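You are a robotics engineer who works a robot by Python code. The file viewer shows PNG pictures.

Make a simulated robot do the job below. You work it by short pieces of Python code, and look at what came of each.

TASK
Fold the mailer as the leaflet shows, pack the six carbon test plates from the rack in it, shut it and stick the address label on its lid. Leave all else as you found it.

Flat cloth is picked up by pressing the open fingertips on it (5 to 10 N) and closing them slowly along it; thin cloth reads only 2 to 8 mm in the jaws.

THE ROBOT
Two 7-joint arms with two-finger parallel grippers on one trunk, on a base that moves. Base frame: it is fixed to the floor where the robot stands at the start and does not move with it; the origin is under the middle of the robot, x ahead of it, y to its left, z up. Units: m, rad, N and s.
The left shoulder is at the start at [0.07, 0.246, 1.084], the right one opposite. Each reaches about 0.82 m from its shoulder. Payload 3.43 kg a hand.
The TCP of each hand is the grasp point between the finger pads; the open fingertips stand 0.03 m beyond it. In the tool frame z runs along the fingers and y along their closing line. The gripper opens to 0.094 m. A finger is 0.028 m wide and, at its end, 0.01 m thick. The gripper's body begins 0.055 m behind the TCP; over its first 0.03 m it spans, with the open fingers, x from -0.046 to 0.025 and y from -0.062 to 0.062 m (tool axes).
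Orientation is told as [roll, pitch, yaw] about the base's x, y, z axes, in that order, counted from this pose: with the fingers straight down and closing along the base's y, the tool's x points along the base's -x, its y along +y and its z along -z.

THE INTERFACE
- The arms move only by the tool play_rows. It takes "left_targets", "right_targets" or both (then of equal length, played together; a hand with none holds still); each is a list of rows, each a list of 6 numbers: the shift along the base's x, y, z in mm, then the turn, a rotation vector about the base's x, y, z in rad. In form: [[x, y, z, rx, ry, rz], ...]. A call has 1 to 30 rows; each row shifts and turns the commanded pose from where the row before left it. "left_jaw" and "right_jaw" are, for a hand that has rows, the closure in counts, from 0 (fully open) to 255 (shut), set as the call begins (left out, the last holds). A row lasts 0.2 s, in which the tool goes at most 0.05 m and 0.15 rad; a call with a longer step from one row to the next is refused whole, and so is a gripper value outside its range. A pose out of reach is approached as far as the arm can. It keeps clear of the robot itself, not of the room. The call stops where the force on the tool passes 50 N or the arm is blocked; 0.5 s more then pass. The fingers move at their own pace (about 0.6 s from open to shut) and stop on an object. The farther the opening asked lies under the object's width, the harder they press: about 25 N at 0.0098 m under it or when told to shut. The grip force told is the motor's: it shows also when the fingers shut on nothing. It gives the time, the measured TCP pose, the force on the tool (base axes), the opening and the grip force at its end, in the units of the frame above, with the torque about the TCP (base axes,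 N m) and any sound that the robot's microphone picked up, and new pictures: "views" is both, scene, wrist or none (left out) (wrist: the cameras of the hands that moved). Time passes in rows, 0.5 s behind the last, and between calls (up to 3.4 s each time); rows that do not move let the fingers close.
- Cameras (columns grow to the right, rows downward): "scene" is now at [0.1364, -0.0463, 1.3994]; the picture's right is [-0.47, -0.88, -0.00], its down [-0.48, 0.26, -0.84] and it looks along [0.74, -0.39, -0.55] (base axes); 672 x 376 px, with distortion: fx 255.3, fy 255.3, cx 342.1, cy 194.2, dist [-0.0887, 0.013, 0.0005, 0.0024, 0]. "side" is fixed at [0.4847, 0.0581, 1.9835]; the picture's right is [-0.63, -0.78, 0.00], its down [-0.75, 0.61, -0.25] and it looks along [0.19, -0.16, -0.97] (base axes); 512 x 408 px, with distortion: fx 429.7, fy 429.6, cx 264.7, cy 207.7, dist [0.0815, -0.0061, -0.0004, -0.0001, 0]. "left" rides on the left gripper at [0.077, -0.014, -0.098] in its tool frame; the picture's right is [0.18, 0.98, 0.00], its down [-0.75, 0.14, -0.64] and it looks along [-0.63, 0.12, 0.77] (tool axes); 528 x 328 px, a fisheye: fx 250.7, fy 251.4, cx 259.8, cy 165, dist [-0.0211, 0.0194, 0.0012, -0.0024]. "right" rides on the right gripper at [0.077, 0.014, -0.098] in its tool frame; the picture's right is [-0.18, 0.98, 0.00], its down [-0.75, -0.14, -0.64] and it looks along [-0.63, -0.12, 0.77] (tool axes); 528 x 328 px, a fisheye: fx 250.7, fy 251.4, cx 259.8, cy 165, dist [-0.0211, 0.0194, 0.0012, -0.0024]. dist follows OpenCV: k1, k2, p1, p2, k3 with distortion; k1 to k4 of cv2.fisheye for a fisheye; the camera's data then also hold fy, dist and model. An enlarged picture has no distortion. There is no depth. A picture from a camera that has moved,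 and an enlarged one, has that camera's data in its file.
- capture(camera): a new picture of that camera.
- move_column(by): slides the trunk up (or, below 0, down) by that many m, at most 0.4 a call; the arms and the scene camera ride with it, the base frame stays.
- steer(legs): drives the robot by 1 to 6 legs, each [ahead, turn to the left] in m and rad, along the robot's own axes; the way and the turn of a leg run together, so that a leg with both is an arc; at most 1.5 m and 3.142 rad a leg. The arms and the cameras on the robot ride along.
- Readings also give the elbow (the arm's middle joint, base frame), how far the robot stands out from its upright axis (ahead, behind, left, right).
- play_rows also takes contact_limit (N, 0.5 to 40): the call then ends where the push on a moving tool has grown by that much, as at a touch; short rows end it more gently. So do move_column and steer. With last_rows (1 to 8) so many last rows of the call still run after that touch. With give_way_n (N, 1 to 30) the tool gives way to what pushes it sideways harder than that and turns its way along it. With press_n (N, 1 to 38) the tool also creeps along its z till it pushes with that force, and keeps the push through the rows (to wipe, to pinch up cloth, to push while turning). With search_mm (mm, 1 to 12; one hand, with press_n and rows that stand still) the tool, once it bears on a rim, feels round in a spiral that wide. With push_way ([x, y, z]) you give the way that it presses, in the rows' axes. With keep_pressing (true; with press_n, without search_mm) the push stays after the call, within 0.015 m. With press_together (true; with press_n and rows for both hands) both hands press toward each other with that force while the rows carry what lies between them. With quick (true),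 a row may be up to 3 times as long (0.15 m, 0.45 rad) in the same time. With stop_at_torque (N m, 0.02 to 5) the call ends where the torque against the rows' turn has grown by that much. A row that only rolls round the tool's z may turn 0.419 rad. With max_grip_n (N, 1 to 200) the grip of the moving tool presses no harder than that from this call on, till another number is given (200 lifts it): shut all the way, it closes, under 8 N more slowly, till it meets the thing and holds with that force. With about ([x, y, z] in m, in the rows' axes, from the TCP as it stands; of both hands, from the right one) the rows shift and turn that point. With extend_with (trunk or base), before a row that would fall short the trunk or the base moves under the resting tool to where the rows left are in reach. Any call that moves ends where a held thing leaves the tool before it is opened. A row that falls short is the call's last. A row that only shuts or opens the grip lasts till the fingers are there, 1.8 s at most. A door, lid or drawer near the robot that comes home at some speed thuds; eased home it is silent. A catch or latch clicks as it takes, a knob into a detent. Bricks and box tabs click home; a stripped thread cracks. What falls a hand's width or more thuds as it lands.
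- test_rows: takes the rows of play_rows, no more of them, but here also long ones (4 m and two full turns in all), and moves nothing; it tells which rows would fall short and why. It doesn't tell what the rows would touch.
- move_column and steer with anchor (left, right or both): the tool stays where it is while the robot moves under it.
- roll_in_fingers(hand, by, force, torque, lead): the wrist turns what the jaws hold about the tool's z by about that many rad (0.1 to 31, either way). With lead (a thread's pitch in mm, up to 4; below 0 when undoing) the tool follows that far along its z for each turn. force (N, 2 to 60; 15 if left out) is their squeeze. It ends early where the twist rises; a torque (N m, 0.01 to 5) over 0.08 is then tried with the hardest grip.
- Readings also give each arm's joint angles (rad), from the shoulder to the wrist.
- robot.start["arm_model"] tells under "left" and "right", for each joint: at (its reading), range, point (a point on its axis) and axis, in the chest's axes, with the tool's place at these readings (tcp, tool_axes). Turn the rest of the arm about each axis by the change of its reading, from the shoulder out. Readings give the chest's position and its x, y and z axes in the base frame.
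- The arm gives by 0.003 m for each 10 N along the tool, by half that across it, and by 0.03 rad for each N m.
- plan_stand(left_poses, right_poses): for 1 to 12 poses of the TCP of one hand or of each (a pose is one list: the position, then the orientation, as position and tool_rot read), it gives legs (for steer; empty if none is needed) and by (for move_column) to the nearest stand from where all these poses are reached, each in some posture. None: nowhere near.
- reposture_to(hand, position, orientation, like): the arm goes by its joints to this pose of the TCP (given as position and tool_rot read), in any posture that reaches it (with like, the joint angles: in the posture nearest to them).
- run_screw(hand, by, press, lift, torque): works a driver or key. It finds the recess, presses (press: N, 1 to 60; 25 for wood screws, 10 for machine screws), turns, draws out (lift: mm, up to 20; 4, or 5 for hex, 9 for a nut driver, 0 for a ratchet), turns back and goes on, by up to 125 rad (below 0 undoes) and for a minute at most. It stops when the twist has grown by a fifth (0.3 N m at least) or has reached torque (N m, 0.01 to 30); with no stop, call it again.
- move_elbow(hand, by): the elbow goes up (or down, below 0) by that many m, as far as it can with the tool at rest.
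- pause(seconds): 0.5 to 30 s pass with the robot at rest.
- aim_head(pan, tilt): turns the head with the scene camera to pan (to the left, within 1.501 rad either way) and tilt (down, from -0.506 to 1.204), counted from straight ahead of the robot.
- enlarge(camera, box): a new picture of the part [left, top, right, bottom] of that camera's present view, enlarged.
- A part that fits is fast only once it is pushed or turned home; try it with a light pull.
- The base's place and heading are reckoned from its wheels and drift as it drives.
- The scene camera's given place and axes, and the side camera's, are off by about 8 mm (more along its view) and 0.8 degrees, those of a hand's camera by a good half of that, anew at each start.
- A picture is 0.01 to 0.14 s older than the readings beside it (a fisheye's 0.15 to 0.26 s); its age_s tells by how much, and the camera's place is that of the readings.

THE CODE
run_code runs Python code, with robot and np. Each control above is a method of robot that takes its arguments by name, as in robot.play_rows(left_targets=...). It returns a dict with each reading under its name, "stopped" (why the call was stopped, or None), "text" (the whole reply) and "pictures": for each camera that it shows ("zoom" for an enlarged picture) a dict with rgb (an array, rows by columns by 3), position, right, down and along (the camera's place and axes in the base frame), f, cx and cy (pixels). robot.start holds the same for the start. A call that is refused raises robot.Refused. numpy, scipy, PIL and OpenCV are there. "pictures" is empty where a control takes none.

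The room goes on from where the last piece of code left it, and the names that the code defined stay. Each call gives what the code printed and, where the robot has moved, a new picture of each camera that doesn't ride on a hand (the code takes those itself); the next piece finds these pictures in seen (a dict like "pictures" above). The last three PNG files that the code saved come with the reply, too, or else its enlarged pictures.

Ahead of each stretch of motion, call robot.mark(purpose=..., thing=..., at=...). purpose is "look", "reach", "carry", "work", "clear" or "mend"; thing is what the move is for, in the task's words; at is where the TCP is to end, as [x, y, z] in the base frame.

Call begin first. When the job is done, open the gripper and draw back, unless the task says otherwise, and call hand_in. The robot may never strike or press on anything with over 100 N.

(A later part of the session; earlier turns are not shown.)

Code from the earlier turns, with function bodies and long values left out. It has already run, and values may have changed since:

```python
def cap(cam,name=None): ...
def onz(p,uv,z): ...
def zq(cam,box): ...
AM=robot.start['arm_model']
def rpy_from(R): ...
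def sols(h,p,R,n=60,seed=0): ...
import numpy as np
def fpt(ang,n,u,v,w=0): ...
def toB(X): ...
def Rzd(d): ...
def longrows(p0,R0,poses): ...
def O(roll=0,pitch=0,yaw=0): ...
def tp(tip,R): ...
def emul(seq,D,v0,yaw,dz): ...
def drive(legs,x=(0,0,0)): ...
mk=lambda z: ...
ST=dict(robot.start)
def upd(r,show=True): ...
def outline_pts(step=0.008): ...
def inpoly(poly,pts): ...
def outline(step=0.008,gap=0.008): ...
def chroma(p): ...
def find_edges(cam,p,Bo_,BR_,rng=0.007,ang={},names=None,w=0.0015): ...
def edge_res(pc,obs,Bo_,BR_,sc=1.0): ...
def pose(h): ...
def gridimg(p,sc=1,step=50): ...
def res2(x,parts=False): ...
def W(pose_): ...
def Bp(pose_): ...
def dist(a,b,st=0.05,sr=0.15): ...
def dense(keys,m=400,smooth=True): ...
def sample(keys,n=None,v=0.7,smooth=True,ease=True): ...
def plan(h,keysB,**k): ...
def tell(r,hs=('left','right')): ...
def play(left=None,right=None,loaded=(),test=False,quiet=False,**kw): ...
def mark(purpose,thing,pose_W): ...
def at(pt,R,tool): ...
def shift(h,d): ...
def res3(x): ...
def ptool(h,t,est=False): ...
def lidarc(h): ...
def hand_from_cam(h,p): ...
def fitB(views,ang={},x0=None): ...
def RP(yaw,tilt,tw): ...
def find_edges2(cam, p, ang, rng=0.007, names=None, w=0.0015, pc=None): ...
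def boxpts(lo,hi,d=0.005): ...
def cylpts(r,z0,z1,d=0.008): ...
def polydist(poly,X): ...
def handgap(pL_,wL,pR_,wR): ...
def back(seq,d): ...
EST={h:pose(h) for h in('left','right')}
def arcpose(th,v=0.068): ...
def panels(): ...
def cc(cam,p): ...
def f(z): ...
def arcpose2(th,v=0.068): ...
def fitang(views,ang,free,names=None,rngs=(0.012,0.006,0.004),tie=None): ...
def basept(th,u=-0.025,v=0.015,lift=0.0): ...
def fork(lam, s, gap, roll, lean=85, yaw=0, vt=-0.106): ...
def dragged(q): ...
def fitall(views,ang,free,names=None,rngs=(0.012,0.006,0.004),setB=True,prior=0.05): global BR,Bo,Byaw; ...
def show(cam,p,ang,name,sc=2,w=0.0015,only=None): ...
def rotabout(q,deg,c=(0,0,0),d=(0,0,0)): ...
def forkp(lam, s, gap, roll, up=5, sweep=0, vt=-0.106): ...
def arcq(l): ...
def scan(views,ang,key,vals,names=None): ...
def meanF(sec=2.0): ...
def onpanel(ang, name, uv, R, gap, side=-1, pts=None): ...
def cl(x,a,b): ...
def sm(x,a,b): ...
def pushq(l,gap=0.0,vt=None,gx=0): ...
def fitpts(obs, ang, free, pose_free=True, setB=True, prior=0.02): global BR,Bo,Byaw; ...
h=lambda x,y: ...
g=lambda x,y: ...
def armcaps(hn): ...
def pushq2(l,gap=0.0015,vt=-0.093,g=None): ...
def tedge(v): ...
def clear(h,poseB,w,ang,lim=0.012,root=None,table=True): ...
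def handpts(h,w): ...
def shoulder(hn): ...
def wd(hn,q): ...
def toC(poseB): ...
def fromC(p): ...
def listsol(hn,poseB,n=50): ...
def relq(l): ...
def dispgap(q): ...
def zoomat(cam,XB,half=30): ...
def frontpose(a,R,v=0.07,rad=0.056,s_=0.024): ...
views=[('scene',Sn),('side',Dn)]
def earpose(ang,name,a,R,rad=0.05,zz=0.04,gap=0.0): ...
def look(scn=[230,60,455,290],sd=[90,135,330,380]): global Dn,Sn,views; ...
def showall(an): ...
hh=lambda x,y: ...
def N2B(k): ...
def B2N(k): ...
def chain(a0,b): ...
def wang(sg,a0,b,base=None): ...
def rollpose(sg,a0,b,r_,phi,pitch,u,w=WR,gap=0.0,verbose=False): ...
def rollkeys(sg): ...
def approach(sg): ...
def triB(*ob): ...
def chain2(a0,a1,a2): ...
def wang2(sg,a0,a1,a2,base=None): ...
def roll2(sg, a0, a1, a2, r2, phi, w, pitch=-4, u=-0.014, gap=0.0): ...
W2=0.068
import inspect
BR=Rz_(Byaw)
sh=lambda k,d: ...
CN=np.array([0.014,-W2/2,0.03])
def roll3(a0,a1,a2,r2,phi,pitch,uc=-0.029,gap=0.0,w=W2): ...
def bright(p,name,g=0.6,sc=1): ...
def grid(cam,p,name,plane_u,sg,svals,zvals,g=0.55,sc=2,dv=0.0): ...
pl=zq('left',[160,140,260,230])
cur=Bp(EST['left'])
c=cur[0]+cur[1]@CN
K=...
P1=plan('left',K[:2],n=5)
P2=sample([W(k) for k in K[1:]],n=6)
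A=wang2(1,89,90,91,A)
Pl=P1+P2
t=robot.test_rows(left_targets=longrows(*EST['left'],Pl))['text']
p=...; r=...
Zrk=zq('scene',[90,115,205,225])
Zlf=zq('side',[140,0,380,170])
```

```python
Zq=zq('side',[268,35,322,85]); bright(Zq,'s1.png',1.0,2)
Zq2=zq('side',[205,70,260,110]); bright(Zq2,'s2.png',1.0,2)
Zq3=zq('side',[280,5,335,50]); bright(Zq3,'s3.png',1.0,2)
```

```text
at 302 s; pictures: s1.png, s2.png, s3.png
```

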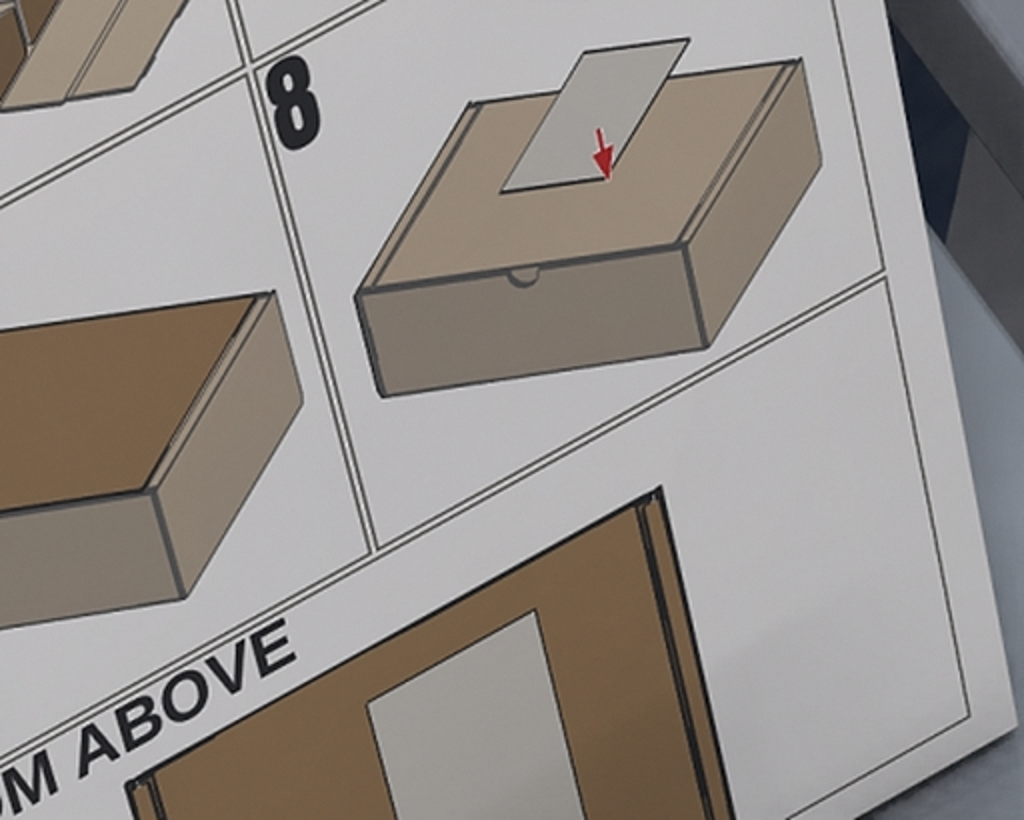

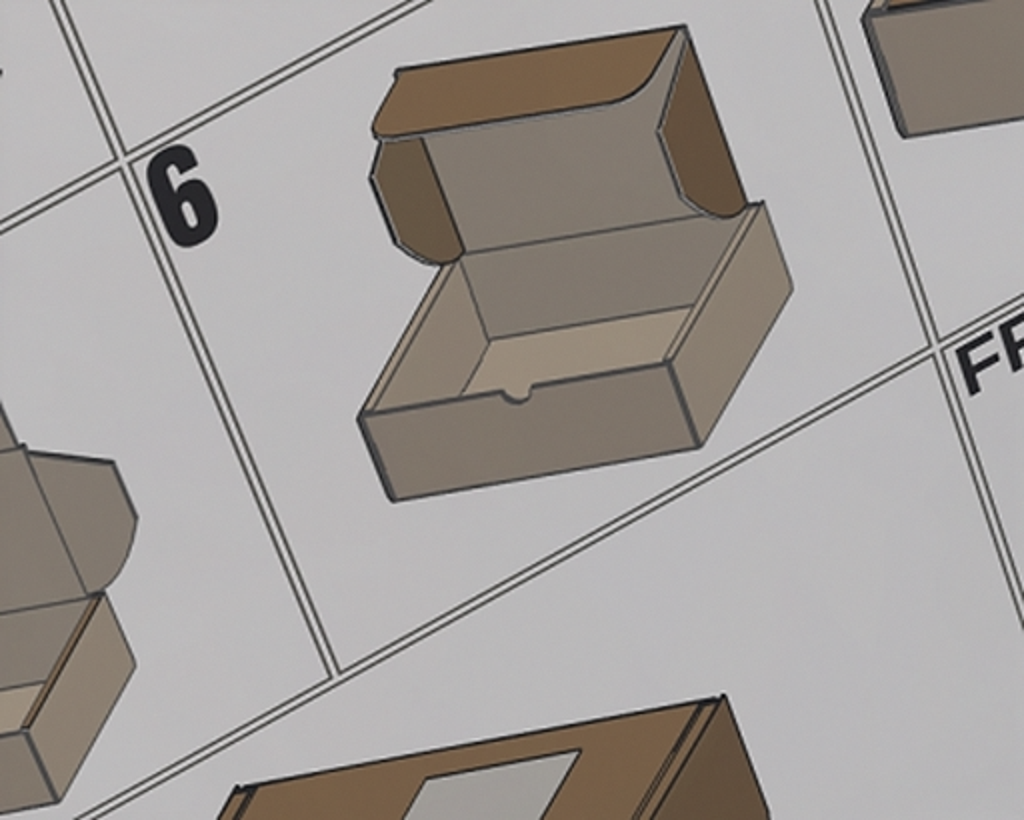

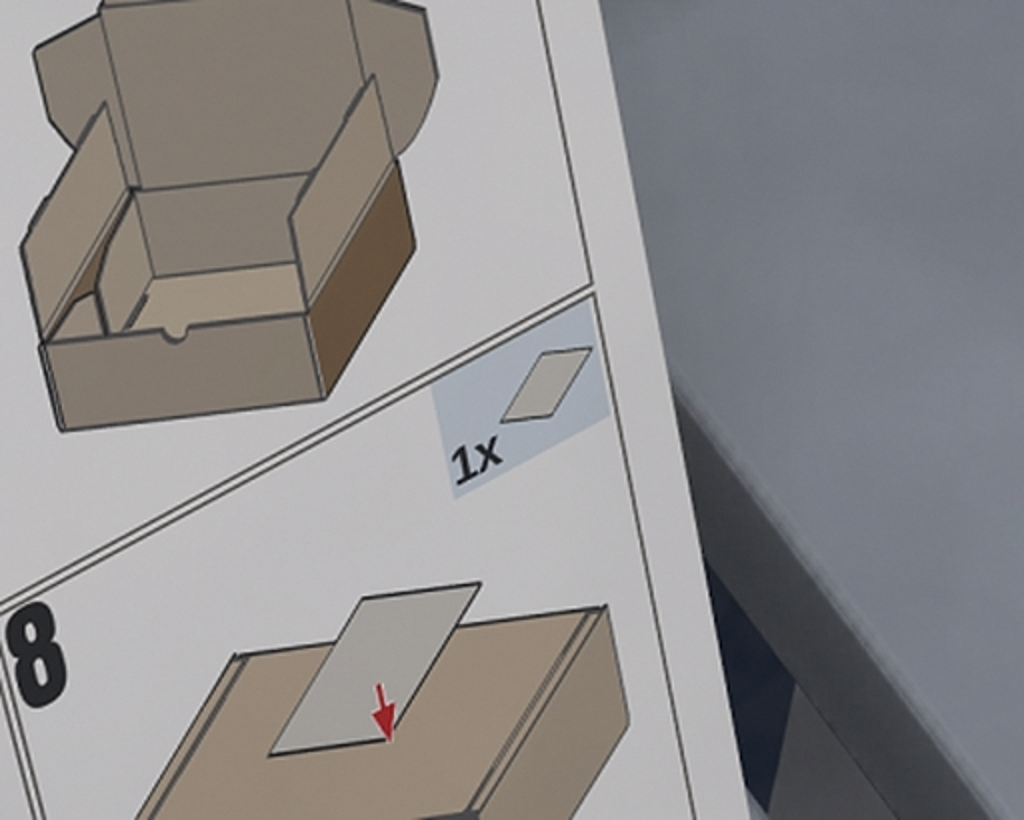

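```python
Zq=zq('side',[264,52,324,100]); bright(Zq,'s1.png',1.0,2)
```

```text
at 302 s; pictures: s1.png
```

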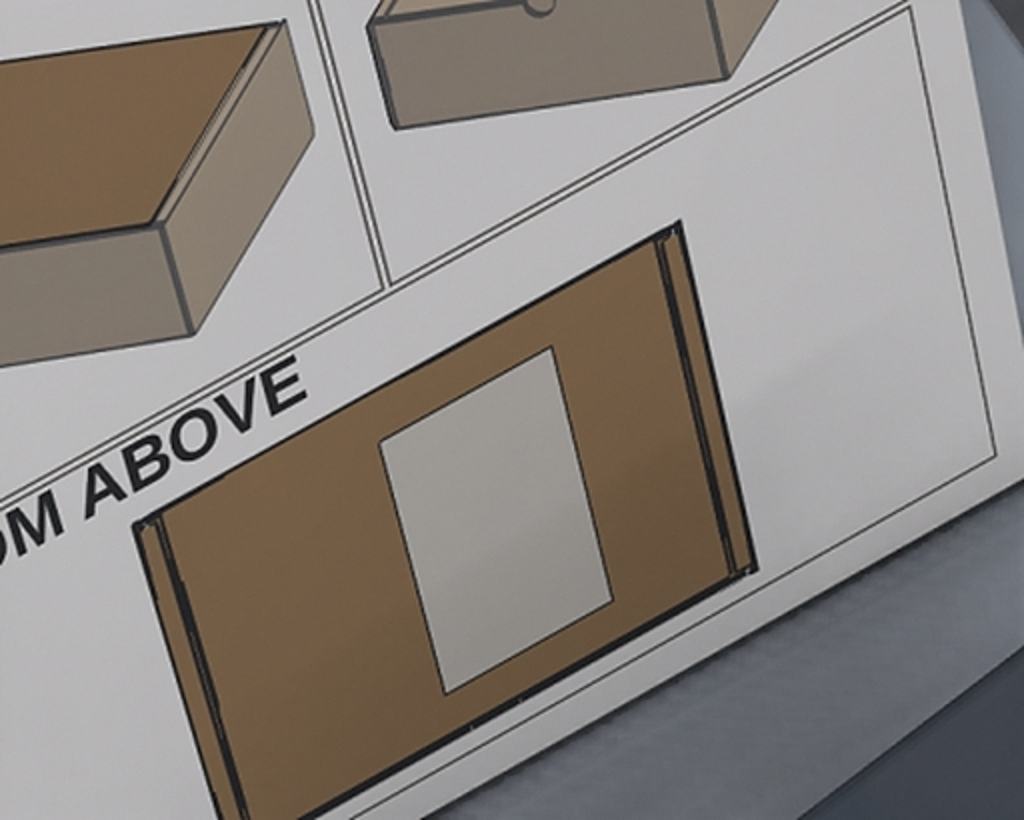

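```python
import cv2
def isect(a,b,c,d):
    l1=np.cross([*a,1],[*b,1]); l2=np.cross([*c,1],[*d,1]); x=np.cross(l1,l2); return x[:2]/x[2]
BL=isect((135,524),(218,820),(757,570),(310,820))
H=cv2.getPerspectiveTransform(np.float32([(135,524),(681,221),(757,570),BL]),np.float32([(78,119.7),(78,-119.7),(-78,-119.7),(-78,119.7)]))
L_=cv2.perspectiveTransform(np.float32([[(380,442),(552,346),(613,600),(446,694),(471,728),(520,700)]]),H)[0]; print(L_.round(1),L_[:4].mean(0))
pc=cc('side',Zlf)
for nm,xy,z in (('leafL',(260,642),0.85),('leafR',(790,345),0.85),('leafBackL',(118,420),0.85),('dispNL',(760,647),0.85),('dispFL',(655,532),0.85)):
    X=onz(pc,hh(*xy),z); print(nm,X.round(3),toB(X).round(3))
print(np.array(AM['left']['range']).round(2))
hd=ST['robot x, y, heading']; DRV=0.18; dW=DRV*np.array([np.cos(hd[2]),np.sin(hd[2]),0]); dB=dW@BR
def lsol(hn,poseB,shiftB=np.zeros(3),n=60,k=4):
    q_=(poseB[0]-shiftB,poseB[1]); S=sols(hn,*toC(q_),n); S=[s for s in S if s[2]>0.05 and abs(s[0][1])<1.9]
    print('  wd',wd(hn,q_))
    for sg in (-1,1):
        T_=sorted([s for s in S if np.sign(s[0][5])==sg],key=lambda s:-s[1][2])
        for s in T_[::max(1,len(T_)//k)][:k]: print('   ',s[0].round(2),(fromC(s[1])+shiftB).round(2))
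for yw in (-90,90):
    print('YAW',yw)
    for nm,X in (('p1',(0.73,0.70,0.935)),('p6',(0.947,0.67,0.935))):
        print(nm); lsol('left',tp(toB(X),O(0,0,yw)),dB)
    for pt in (-25,-50):
        print('box',pt); lsol('left',tp(np.array([0.0,0.0,0.06])+dB+[-0.03,0.07,0],O(0,pt,yw)),dB)
```

```text
[[ 57.2  17.9]
 [ 57.4 -58. ]
 [-57.3 -58.7]
 [-57.5  17. ]
 [-77.2  10.5]
 [-77.  -11.8]] [ -0.0617 -20.4573]
leafL [[ 0.946 -0.081  0.85 ]] [[ 0.382 -0.107 -0.001]]
leafR [[ 0.895 -0.495  0.85 ]] [[ 0.374 -0.524 -0.001]]
leafBackL [[ 1.135 -0.101  0.85 ]] [[ 0.572 -0.107 -0.001]]
dispNL [[ 0.739 -0.336  0.85 ]] [[ 0.203 -0.382 -0.001]]
dispFL [[ 0.845 -0.334  0.85 ]] [[ 0.308 -0.369 -0.001]]
[[-1.15  2.97]
 [-0.4   2.57]
 [-2.57  2.57]
 [ 0.03  2.51]
 [-2.86  2.86]
 [-2.86  2.86]
 [-3.    3.  ]]
YAW -90
p1
  wd 0.435
    [ 2.53  0.52 -0.78  1.81  0.39 -0.66 -2.5 ] [-0.01  0.47  0.57]
    [ 2.84  0.79 -0.73  1.81 -0.36 -0.73 -1.92] [-0.09  0.52  0.56]
    [ 2.35  0.37 -0.85  1.81  0.85 -0.76 -2.78] [0.03 0.43 0.55]
    [ 1.13  1.89  1.67  1.81 -1.09 -1.46 -1.25] [-0.23  0.59  0.41]
    [ 2.91  0.84 -0.73  1.81  2.26  0.77  0.92] [-0.11  0.53  0.55]
    [ 1.94  0.09 -1.09  1.81 -2.18  1.18 -0.48] [0.1  0.36 0.47]
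    [ 1.72 -0.01 -1.24  1.81 -2.06  1.44 -0.62] [0.12 0.33 0.42]
    [-1.06  1.17 -2.14  1.81  0.78  1.84  0.87] [-0.24  0.58  0.33]
p6
  wd 0.586
    [ 2.    0.58 -0.21  0.92  0.28 -1.18 -1.85] [0.06 0.47 0.46]
    [ 1.88  0.34 -0.64  0.92  0.94 -1.25 -2.08] [0.09 0.42 0.44]
    [ 1.93  0.93  0.51  0.92 -0.5  -1.35 -1.48] [0.01 0.53 0.43]
    [ 1.45  1.09  1.49  0.92 -1.   -1.66 -1.26] [-0.01  0.55  0.36]
    [ 1.83  0.29 -0.76  0.92 -2.75  1.3   0.3 ] [0.1  0.41 0.43]
    [1.92 0.93 0.53 0.92 1.86 1.35 0.9 ] [0.01 0.53 0.42]
    [1.68 1.06 1.07 0.92 1.42 1.53 0.92] [-0.01  0.55  0.39]
    [1.   1.02 2.33 0.92 0.56 1.94 0.72] [-0.02  0.54  0.31]
box -25
  wd 0.345
    [ 2.36 -0.25  0.71  2.17 -1.69 -0.7   1.02] [0.04 0.21 0.56]
    [ 1.54  0.37  1.19  2.17 -1.74 -1.68  0.87] [0.11 0.39 0.37]
    [ 0.78  0.43  1.79  2.17 -1.89 -2.25  0.69] [0.03 0.4  0.19]
    [ 0.54  0.36  1.97  2.17 -2.   -2.37  0.57] [-0.01  0.38  0.15]
    [1.27 0.44 1.4  2.17 0.13 1.91 2.73] [0.09 0.4  0.3 ]
    [ 0.99  0.46  1.62  2.17 -0.14  2.12  2.44] [0.06 0.41 0.24]
    [ 0.76  0.43  1.8   2.17 -0.39  2.26  2.19] [0.03 0.4  0.19]
    [ 0.73  0.42  1.83  2.17 -0.42  2.28  2.16] [0.02 0.4  0.18]
box -50
  wd 0.33
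    [ 1.33  0.3   1.09  2.23 -2.11 -2.16  1.27] [0.1  0.37 0.3 ]
    [ 1.24  0.34  1.15  2.23 -2.16 -2.19  1.21] [0.09 0.38 0.28]
    [-0.33  0.07  2.26  2.23  2.78 -1.54 -0.38] [-0.25  0.3   0.1 ]
    [-0.33  0.08  2.26  2.23  2.78 -1.55 -0.38] [-0.24  0.3   0.1 ]
    [ 2.05 -0.28  0.74  2.23  0.35  1.56 -2.4 ] [0.09 0.21 0.49]
    [ 1.69  0.07  0.88  2.23 -0.08  1.94 -2.91] [0.12 0.3  0.4 ]
    [ 1.06  0.41  1.29  2.23 -0.73  2.23  2.61] [0.07 0.39 0.24]
    [ 0.76  0.45  1.51  2.23 -0.93  2.21  2.38] [0.02 0.41 0.19]
YAW 90
p1
  wd 0.435
    [ 2.47  0.47 -0.8   1.81  0.53 -0.68  0.55] [0.   0.46 0.57]
    [ 2.45  0.45 -0.81  1.81  0.61 -0.7   0.5 ] [0.01 0.45 0.56]
    [ 2.86  0.8  -0.73  1.81 -0.39 -0.74  1.25] [-0.1   0.53  0.56]
    [ 2.27  0.3  -0.89  1.81  1.03 -0.83  0.28] [0.05 0.42 0.54]
    [ 2.19  0.24 -0.93  1.81 -2.43  0.91  2.88] [0.07 0.4  0.53]
    [ 2.03  0.14 -1.03  1.81 -2.26  1.08  2.73] [0.09 0.37 0.5 ]
    [ 1.93  0.09 -1.09  1.81 -2.18  1.19  2.65] [0.1  0.36 0.47]
    [ 1.61  1.9   1.31  1.81  1.02  1.63 -2.16] [-0.24  0.59  0.37]
p6
  wd 0.586
    [ 2.    0.58 -0.21  0.92  0.29 -1.18  1.29] [0.06 0.47 0.46]
    [ 1.92  0.39 -0.54  0.92  0.78 -1.22  1.11] [0.09 0.43 0.45]
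    [ 1.96  0.89  0.42  0.92 -0.43 -1.32  1.63] [0.02 0.52 0.43]
    [ 1.93  0.92  0.5   0.92 -0.49 -1.34  1.66] [0.01 0.53 0.43]
    [ 2.01  0.61 -0.15  0.92  2.69  1.18 -2.46] [0.05 0.48 0.46]
    [ 1.93  0.92  0.5   0.92  1.89  1.34 -2.24] [0.01 0.53 0.43]
    [ 1.72  1.05  1.01  0.92  1.46  1.51 -2.22] [-0.    0.54  0.39]
    [ 1.09  1.05  2.12  0.92  0.72  1.86 -2.37] [-0.02  0.54  0.32]
box -25
  wd 0.345
    [ 1.88  0.19  0.95  2.17 -1.7  -1.33 -2.21] [0.11 0.34 0.46]
    [ 0.5   0.35  2.    2.17 -2.03 -2.38 -2.6 ] [-0.02  0.38  0.14]
    [ 0.47  0.33  2.02  2.17 -2.05 -2.4  -2.62] [-0.03  0.37  0.14]
    [ 2.14 -0.03  0.8   2.17  0.92  1.01  0.44] [0.09 0.28 0.52]
    [ 1.55  0.37  1.19  2.17  0.39  1.68 -0.14] [0.11 0.39 0.37]
    [ 1.26  0.44  1.41  2.17  0.13  1.92 -0.42] [0.09 0.4  0.3 ]
    [ 0.83  0.44  1.75  2.17 -0.31  2.22 -0.87] [0.04 0.4  0.2 ]
box -50
  wd 0.33
    [ 1.88 -0.11  0.79  2.23 -1.91 -1.75 -1.56] [0.11 0.25 0.45]
    [ 1.25  0.34  1.15  2.23 -2.16 -2.19 -1.93] [0.1  0.38 0.28]
    [ 1.1   0.39  1.26  2.23 -2.25 -2.23 -2.04] [0.07 0.39 0.25]
    [-0.4   0.02  2.29  2.23  2.72 -1.47  2.68] [-0.26  0.29  0.11]
    [ 2.05 -0.29  0.74  2.23  0.35  1.55  0.75] [0.08 0.21 0.49]
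    [ 1.67  0.08  0.89  2.23 -0.1   1.95  0.2 ] [0.12 0.31 0.39]
    [ 1.55  0.17  0.96  2.23 -0.24  2.04  0.04] [0.12 0.33 0.36]
    [ 1.02  0.42  1.31  2.23 -0.76  2.23 -0.56] [0.06 0.4  0.23]
at 302 s; pictures: none, as the robot has not moved
```

```python
LABEL_V=-0.0205
look([235,60,480,300],[110,135,350,390])
an=fitall(views,A,['lid','tuck','dustL','dustR'],names=['base','tuck','dustL','dustR'],rngs=(0.008,0.005,0.004),setB=False)
showall(an)
Zs=zq('scene',[295,190,425,275]); show('scene',Zs,an,'s3.png')
```

```text
moved mm [ 3.9 -1. ] deg 0.19 {'lid': -4.9, 'back': 88.5, 'beL': 88.0, 'beR': 90.0, 'tuck': 2.1, 'front': 89.0, 'feL': 84.0, 'feR': 90.0, 'dustL': -5.0, 'outL': 89.0, 'outR': 89.0, 'inL': 91.0, 'inR': 90.0, 'stripR': 91.0, 'dustR': 5.1, 'stripL': 90.0} [51, 25] med 0.24
at 302 s; pictures: s1.png, s2.png, s3.png
```

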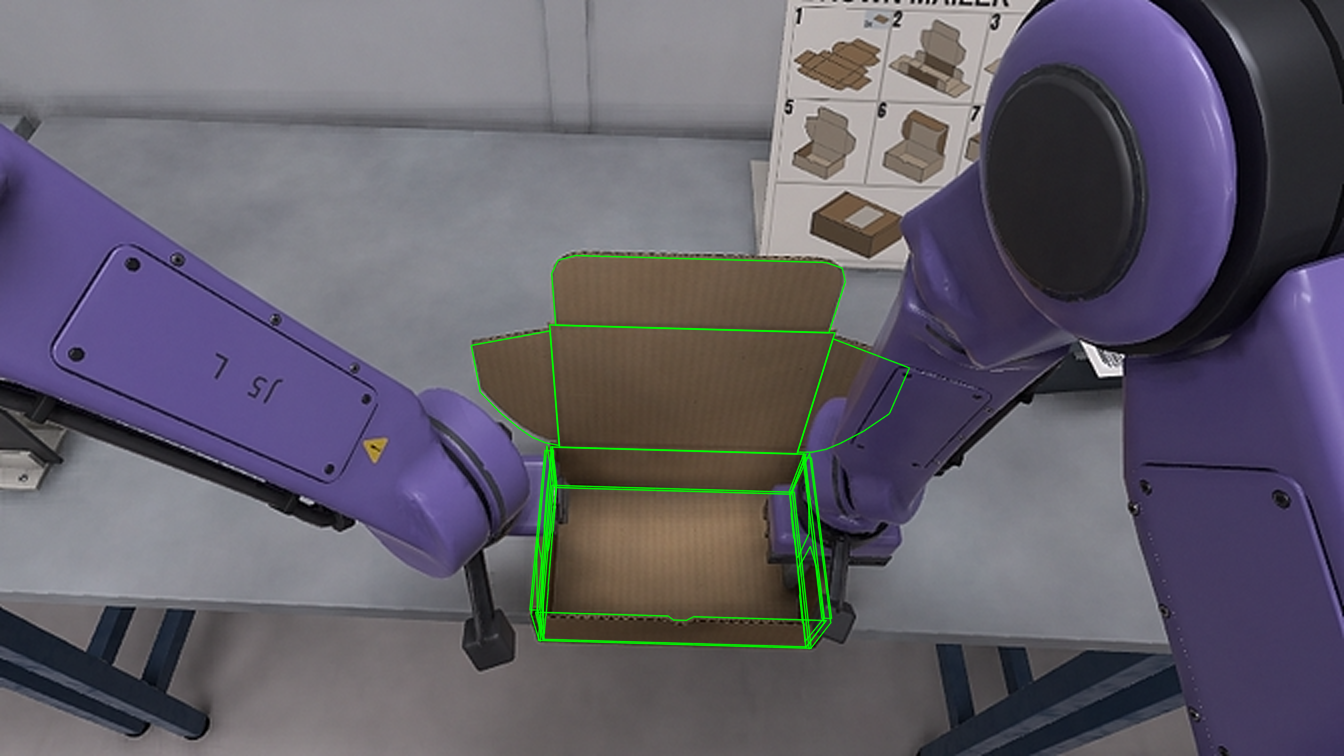

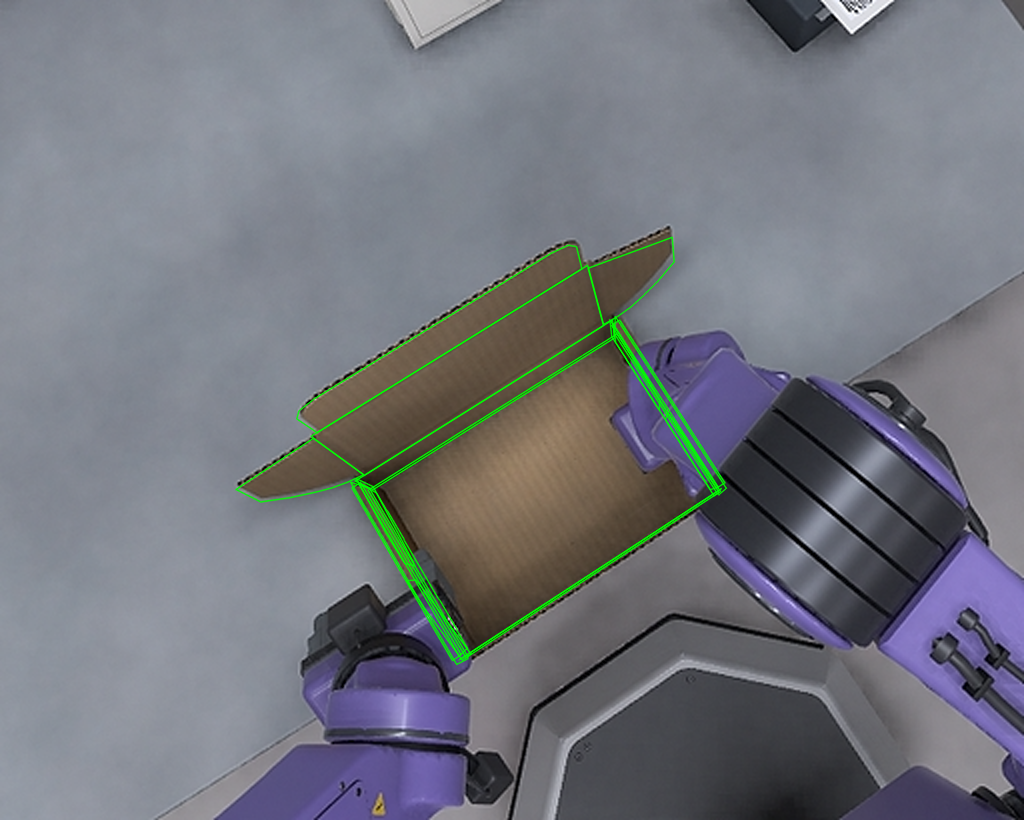

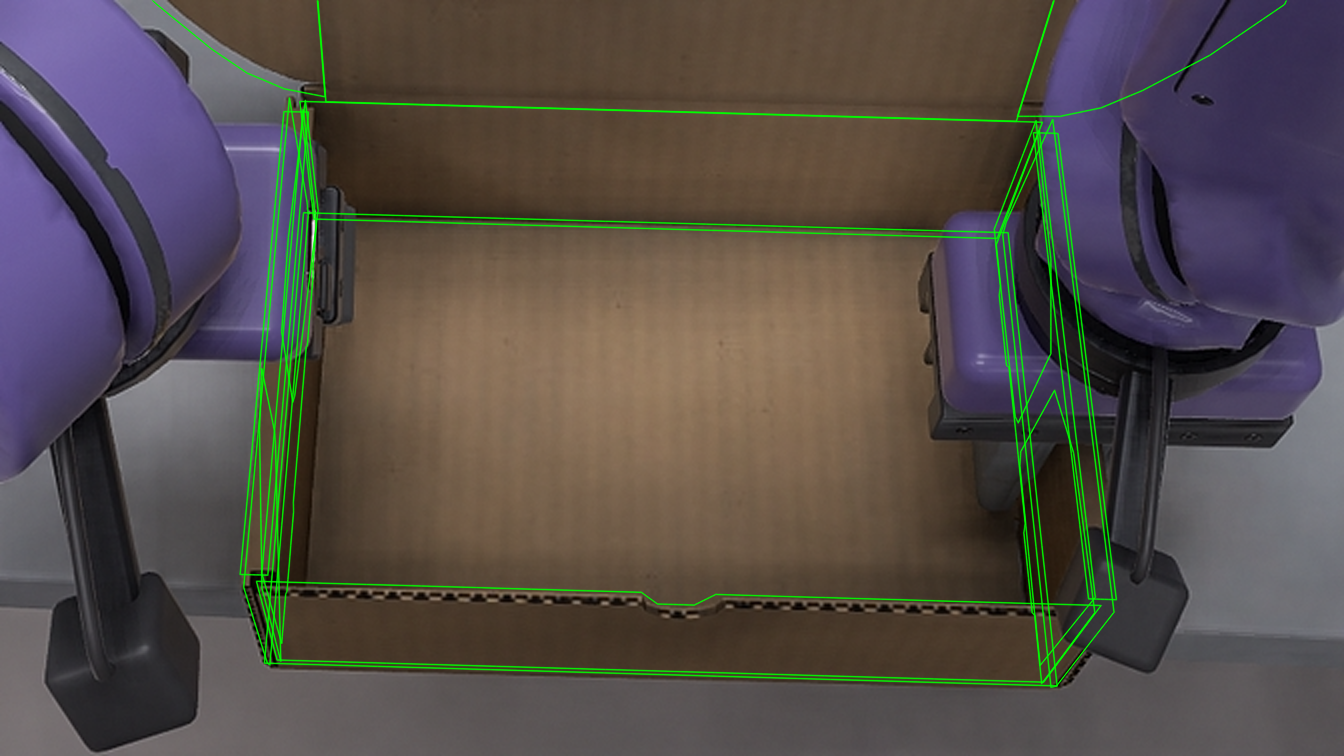

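```python
src=inspect.getsource(fitall).replace("def fitall(views,ang,free,names=None,rngs=(0.012,0.006,0.004),setB=True,prior=0.05):","def fitall2(views,ang,free,names=None,rngs=(0.012,0.006,0.004),setB=True,prior=0.05,pp=0.05):").replace("z[:3]*0.05","z[:3]*pp")
exec(src,globals())
A.update(front=88,back=86.5,lid=-4)
A=fitall2(views,A,['lid','tuck','dustL','dustR'],names=['tuck','dustL','dustR'],rngs=(0.008,0.005,0.004),setB=False,pp=50)
def tuckpose(lid,gam,v=0.06,depth=0.029,base=None,gap=0.0,dp=0.0,yaw=-90):
    a=dict(base or A); a.update(lid=lid,tuck=gam)
    psi=a['back']+lid+gam-90
    return tp(fpt(a,'tuck',0.3655-depth+gap,v,0),O(0,-psi+dp,yaw)),a
l0=A['lid']; g0=A['tuck']
KT=[tuckpose(l0-dl,g)[0] for dl,g in ((0,g0),(0,20),(1,45),(3,70),(5,92),(7,114))]
print([np.degrees(rpy_from(k[1]@Rzd(0))).round(0).tolist() for k in KT][:1],[((k[0]+0.03*k[1][:,2])*1000).round(0).tolist() for k in KT])
g_=KT[0]; tipg=g_[0]+0.03*g_[1][:,2]
Kap=[tp((0.0,0.12,0.235),O(0,-20,-35)),tp((0.045,0.08,0.308),O(0,-8,-72)),(g_[0]+[-0.012,0,0.058],O(0,2,-88)),(g_[0]+[0,0,0.035],g_[1]),g_]
Pa=plan('left',Kap); print(len(Pa))
Rr=Bp(pose('right'))
for q in Pa: b=Bp(q); print(((b[0]+0.03*b[1][:,2])*1000).round(0),clear('left',b,0.046,A,lim=0.02),wd('left',b),handgap(b,0.046,Rr,0.0135))
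Pt=sample([W(k) for k in KT]); print(len(Pt))
print([(wd('left',k),handgap(k,0.003,Rr,0.0135)) for k in KT],clear('left',KT[-1],0.003,tuckpose(l0-7,114)[1],lim=0.03))
play(left=Pa,test=True)
print(robot.test_rows(left_targets=longrows(*EST['left'],Pa[1::2]+[Pa[-1]]+Pt))['text'])
```

```text
moved mm [-0. -0.] deg -0.01 {'lid': -3.3, 'back': 86.5, 'beL': 88.0, 'beR': 90.0, 'tuck': 2.0, 'front': 88.0, 'feL': 84.0, 'feR': 90.0, 'dustL': -5.9, 'outL': 89.0, 'outR': 89.0, 'inL': 91.0, 'inR': 90.0, 'stripR': 91.0, 'dustR': 4.5, 'stripL': 90.0} [51, 23] med 0.25
[[-5.0, 0.0, -90.0]] [[102.0, 60.0, 259.0], [90.0, 60.0, 258.0], [78.0, 60.0, 251.0], [73.0, 60.0, 239.0], [74.0, 60.0, 225.0], [79.0, 60.0, 211.0]]
19
[-10. 134. 138.] {} 0.299 138
[ -9. 133. 154.] {} 0.3 135
[ -8. 131. 173.] {} 0.303 131
[ -7. 129. 191.] {} 0.309 127
[ -5. 126. 208.] {} 0.316 125
[ -2. 123. 224.] {} 0.325 124
[  1. 119. 238.] {} 0.334 124
[  4. 114. 252.] {} 0.347 125
[  9. 108. 266.] {} 0.363 128
[ 16. 102. 279.] {} 0.382 125
[ 24.  95. 290.] {} 0.401 123
[ 33.  88. 300.] {} 0.421 121
[ 42.  82. 307.] {} 0.441 119
[ 53.  75. 311.] {} 0.464 117
[ 68.  67. 314.] {} 0.491 117
[ 84.  61. 316.] {} 0.518 121
[100.  60. 302.] {} 0.539 126
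[102.  60. 274.] {} 0.537 124
[102.  60. 259.] {} 0.534 123
20
[(0.534, 125), (0.464, 101), (0.381, 76), (0.335, 69), (0.338, 69), (0.384, 69)] {'f+:tuck': -0.0, 'f-:lid': 28.8, 'f-:tuck': -0.0}
19 rows: every row is in reach
every row is in reach
at 302 s; pictures: scene, side
```

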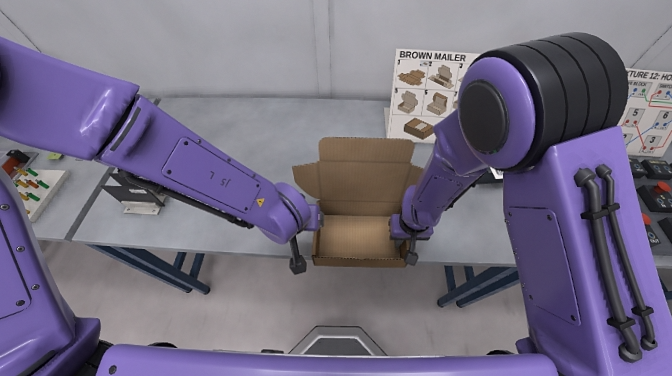

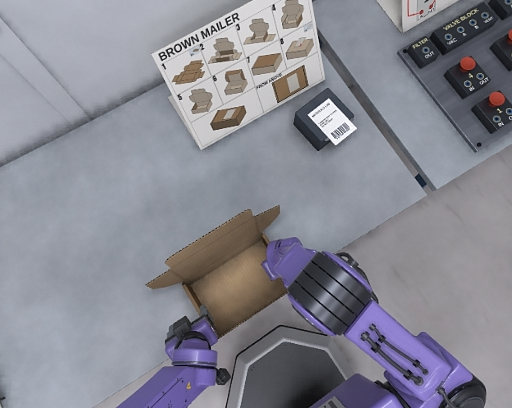

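```python
mark('reach','tuck flap of the mailer',Pa[-1])
r=play(left=Pa,left_jaw=135)
pl=cap('left'); show('left',pl,A,'s1.png')
Zrk=zq('scene',[90,115,205,225]); bright(Zrk,'s2.png',0.7,2)
```

```text
left err mm [-1.4  1.  -0.7] [-0.   -0.24 -0.08]
t 306.6 stopped: None
left tip [100.3  61.  258.2] rpy [ -4.5   0.  -90.1] F [ 0.5 -1.1 -0.4] T [0.02 0.02 0.01] w 0.0436 g 0.1 q [ 2.1   0.15  1.12  1.31 -0.37 -1.74 -0.08] el [-0.09  0.32  0.52]
right tip [  -9.5 -116.1    2.6] rpy [ 0.  -2.2  0.3] F [0.6 0.1 0.1] T [ 0.06  0.07 -0.03] w 0.0134 g 25.3 q [ 2.3  -0.3   0.08  2.08 -2.47  0.22  2.67] el [-0.12 -0.1   0.54]
  > left joints allow a turn about the tool's z of: [3.665, -3.142]
at 307 s; pictures: scene, side, s1.png, s2.png
```

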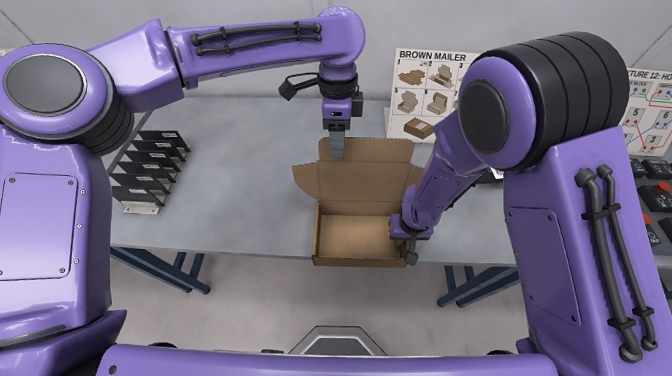

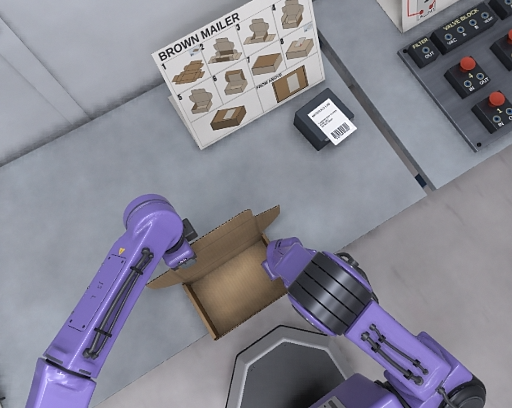

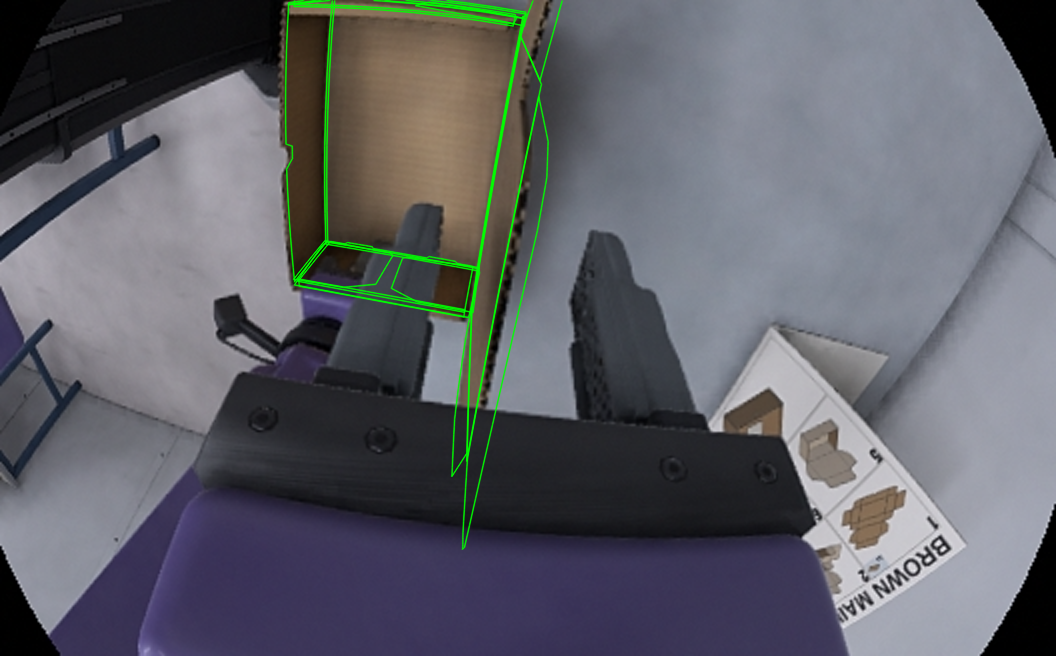

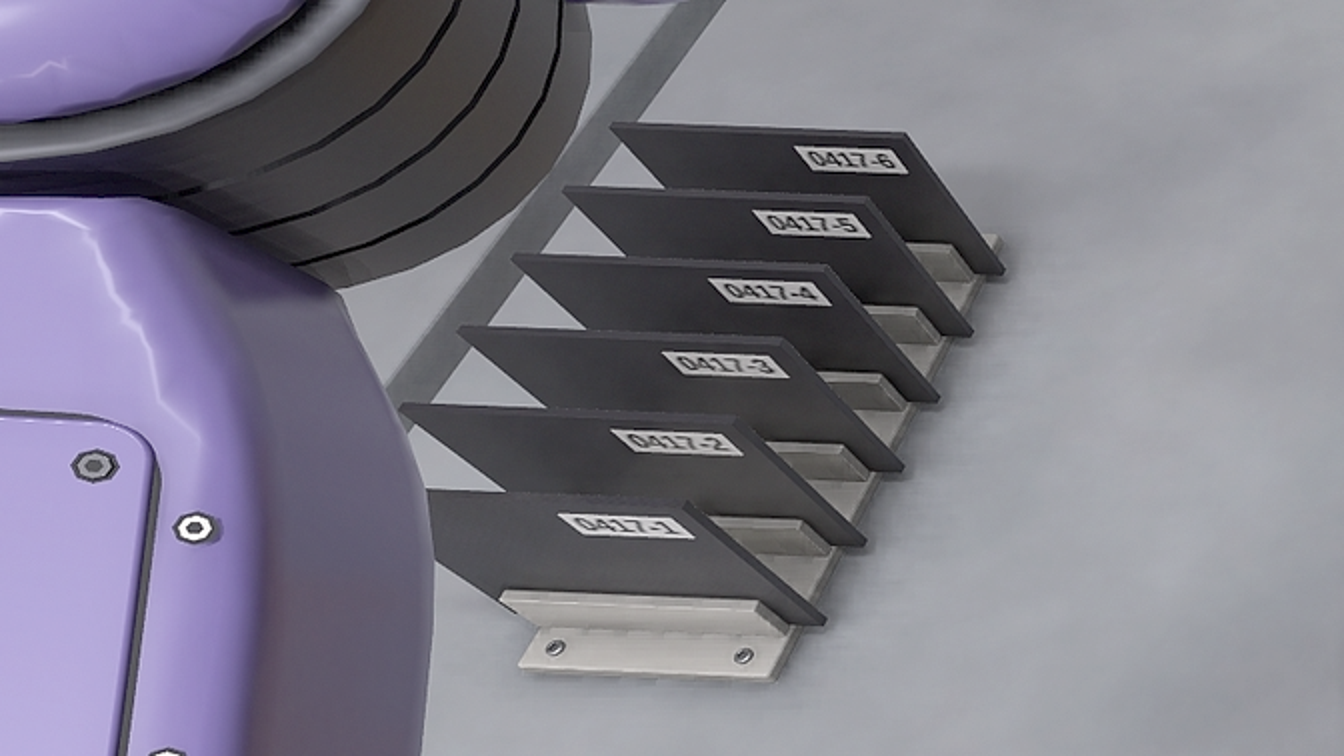

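```python
Zrk1=Zrk; plcol=pl
mark('work','tuck flap of the mailer',Pt[-1])
r=play(left=[EST['left']],left_jaw=255,loaded=('left',))
if r['left_width']<0.005:
    Pt=sample([EST['left']]+[W(sh(k,(-0.001,0,0))) for k in KT[1:]],n=18)
    t=robot.test_rows(left_targets=longrows(*EST['left'],Pt))['text']; print(t)
    if 'every row' in t:
        r=play(left=Pt,loaded=('left',))
        an=tuckpose(l0-7,114)[1]
        look([235,60,480,300],[110,135,350,390]); showall(an)
```

```text
t 307.1 stopped: None
left tip [100.5  61.1 258.2] rpy [ -4.4   0.  -90. ] F [-1.2  0.8  1.1] T [ 0.09 -0.    0.04] w 0.0066 g 25.1 q [ 2.1   0.15  1.12  1.31 -0.37 -1.74 -0.08] el [-0.09  0.32  0.52]
right tip [  -9.5 -116.1    2.6] rpy [-0.  -2.2  0.2] F [ 0.  -0.3  1.5] T [ 0.06  0.32 -0.04] w 0.0134 g 25.2 q [ 2.3  -0.3   0.08  2.08 -2.47  0.22  2.67] el [-0.12 -0.1   0.54]
  > left joints allow a turn about the tool's z of: [3.665, -3.142]
at 307 s; pictures: scene, side
```

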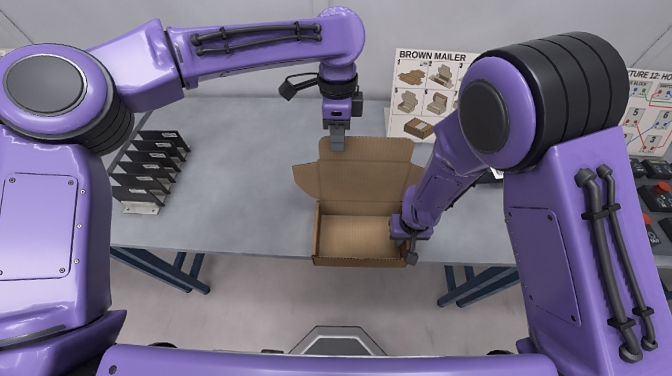

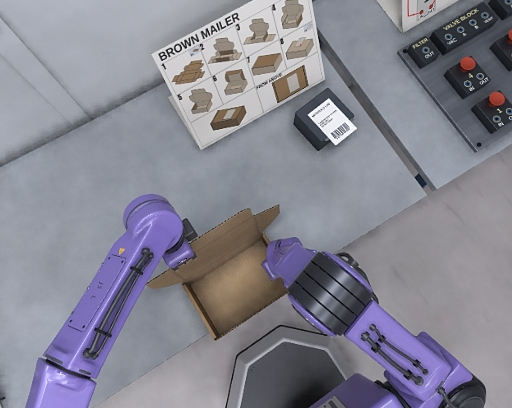

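```python
Pt=sample([EST['left']]+[W(sh(k,(-0.001,0,0))) for k in KT[1:]],n=18)
t=robot.test_rows(left_targets=longrows(*EST['left'],Pt))['text']; print(t)
if 'every row' in t:
    mark('work','tuck flap of the mailer',Pt[-1])
    r=play(left=Pt,loaded=('left',))
    an=tuckpose(l0-7,114)[1]
    look([235,60,480,300],[110,135,350,390]); showall(an)
pc=cc('left',plcol)
for xy in ((150,75),(245,65),(0,165)):
    print(xy,[onz(pc,hh(*xy),z).round(3).tolist() for z in (0.85,0.7)])
```

```text
every row is in reach
t 311.7 stopped: None
left tip [ 74.7  58.7 209.3] rpy [100.2  -0.3 -90. ] F [-1.9 -1.7  2.8] T [ 0.09 -0.04  0.1 ] w 0.0065 g 24.8 q [ 1.94 -0.24  0.66  2.03 -1.72 -2.65  2.19] el [-0.08  0.22  0.46]
right tip [  -9.9 -115.8    2.7] rpy [ 0.2 -2.3  0. ] F [1.4 0.3 0.7] T [ 0.06  0.14 -0.2 ] w 0.0134 g 24.7 q [ 2.29 -0.3   0.08  2.08 -2.47  0.22  2.67] el [-0.12 -0.1   0.54]
  > left joints allow a turn about the tool's z of: [1.396, -1.745]
(150, 75) [[[0.306, 0.138, 0.85]], [[0.162, 0.116, 0.7]]]
(245, 65) [[[0.424, 0.134, 0.85]], [[0.325, 0.111, 0.7]]]
(0, 165) [[[-0.045, 0.064, 0.85]], [[-0.322, 0.015, 0.7]]]
at 312 s; pictures: scene, side, s1.png, s2.png
```

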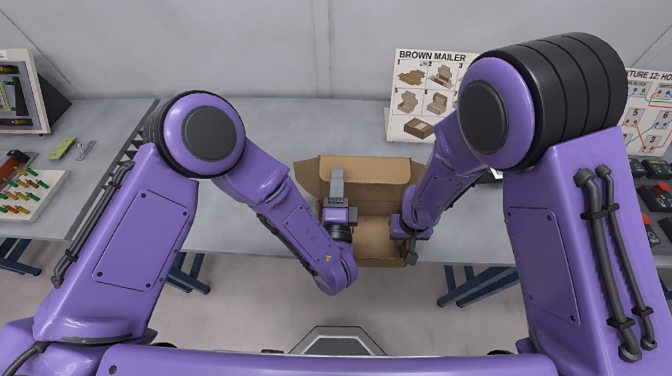

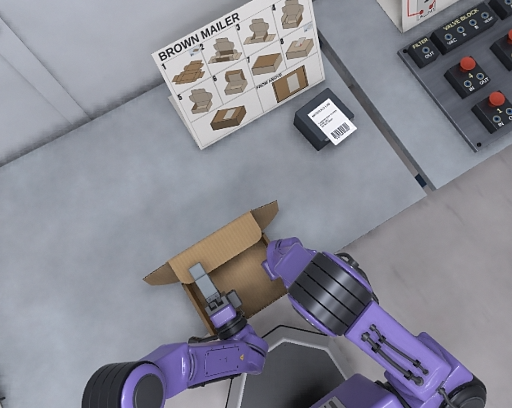

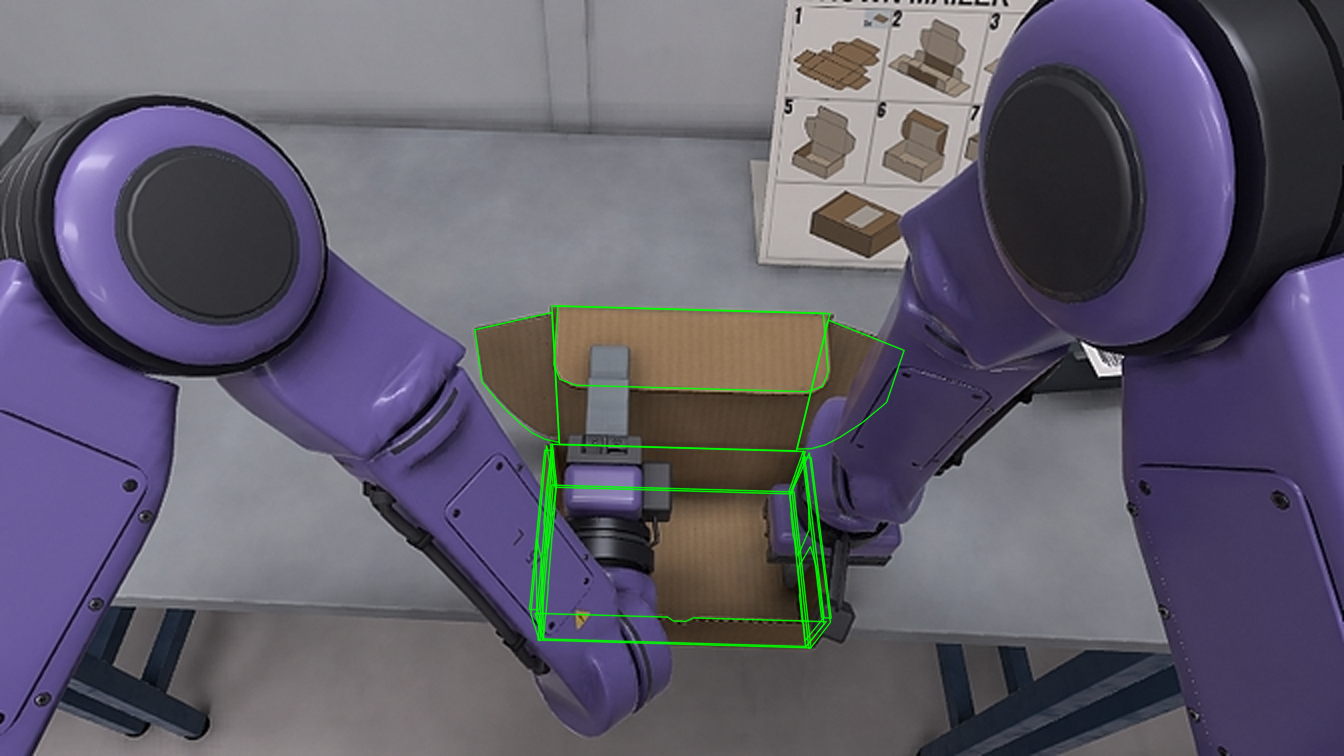

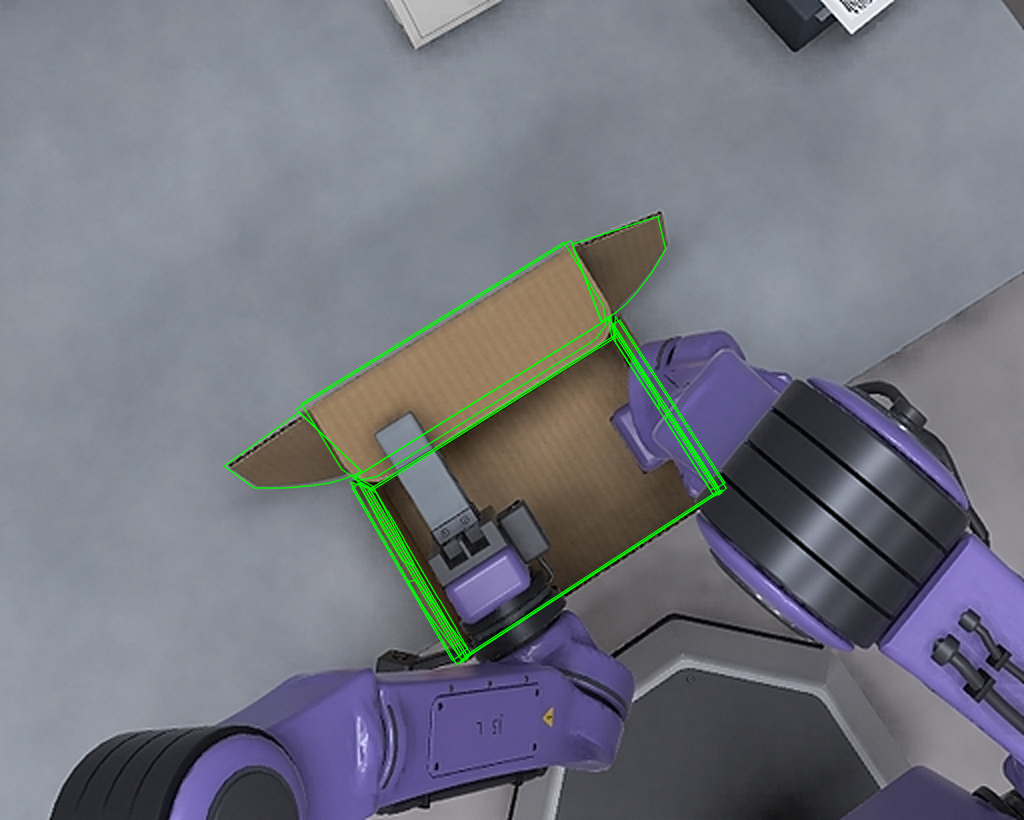

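```python
EST['right']=pose('right')
for dv in (0.03,0.05,0.07):
    d1=BR@[0,0,0.006]; d2=BR@[0,dv,0.007]
    PL=sample([EST['left'],(EST['left'][0]+d1+BR@[0,0.004,0],EST['left'][1]),(EST['left'][0]+d2,EST['left'][1])],n=5)
    PR=sample([EST['right'],(EST['right'][0]+d1+BR@[0,0.004,0],EST['right'][1]),(EST['right'][0]+d2,EST['right'][1])],n=5)
    print(dv,end=' '); play(left=PL,right=PR,test=True)
```

```text
0.03 5 rows: right hand would fall short: row 5 (row 5: the arm would meet the robot's body; short by 0.004 m and 0.0 rad; another posture of the arm reaches the last pose; with extend_with the robot looks for a place from which the rows are in reach)
0.05 5 rows: right hand would fall short: row 3, 4, 5 (row 3: the arm would meet the robot's body; short by 0.007 m and 0.0 rad; another posture of the arm reaches the last pose; with extend_with the robot looks for a place from which the rows are in reach)
0.07 5 rows: right hand would fall short: row 3, 4, 5 (row 3: the arm would meet the robot's body; short by 0.022 m and 0.0 rad; another posture of the arm reaches the last pose; with extend_with the robot looks for a place from which the rows are in reach)
at 312 s; pictures: scene, side
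```

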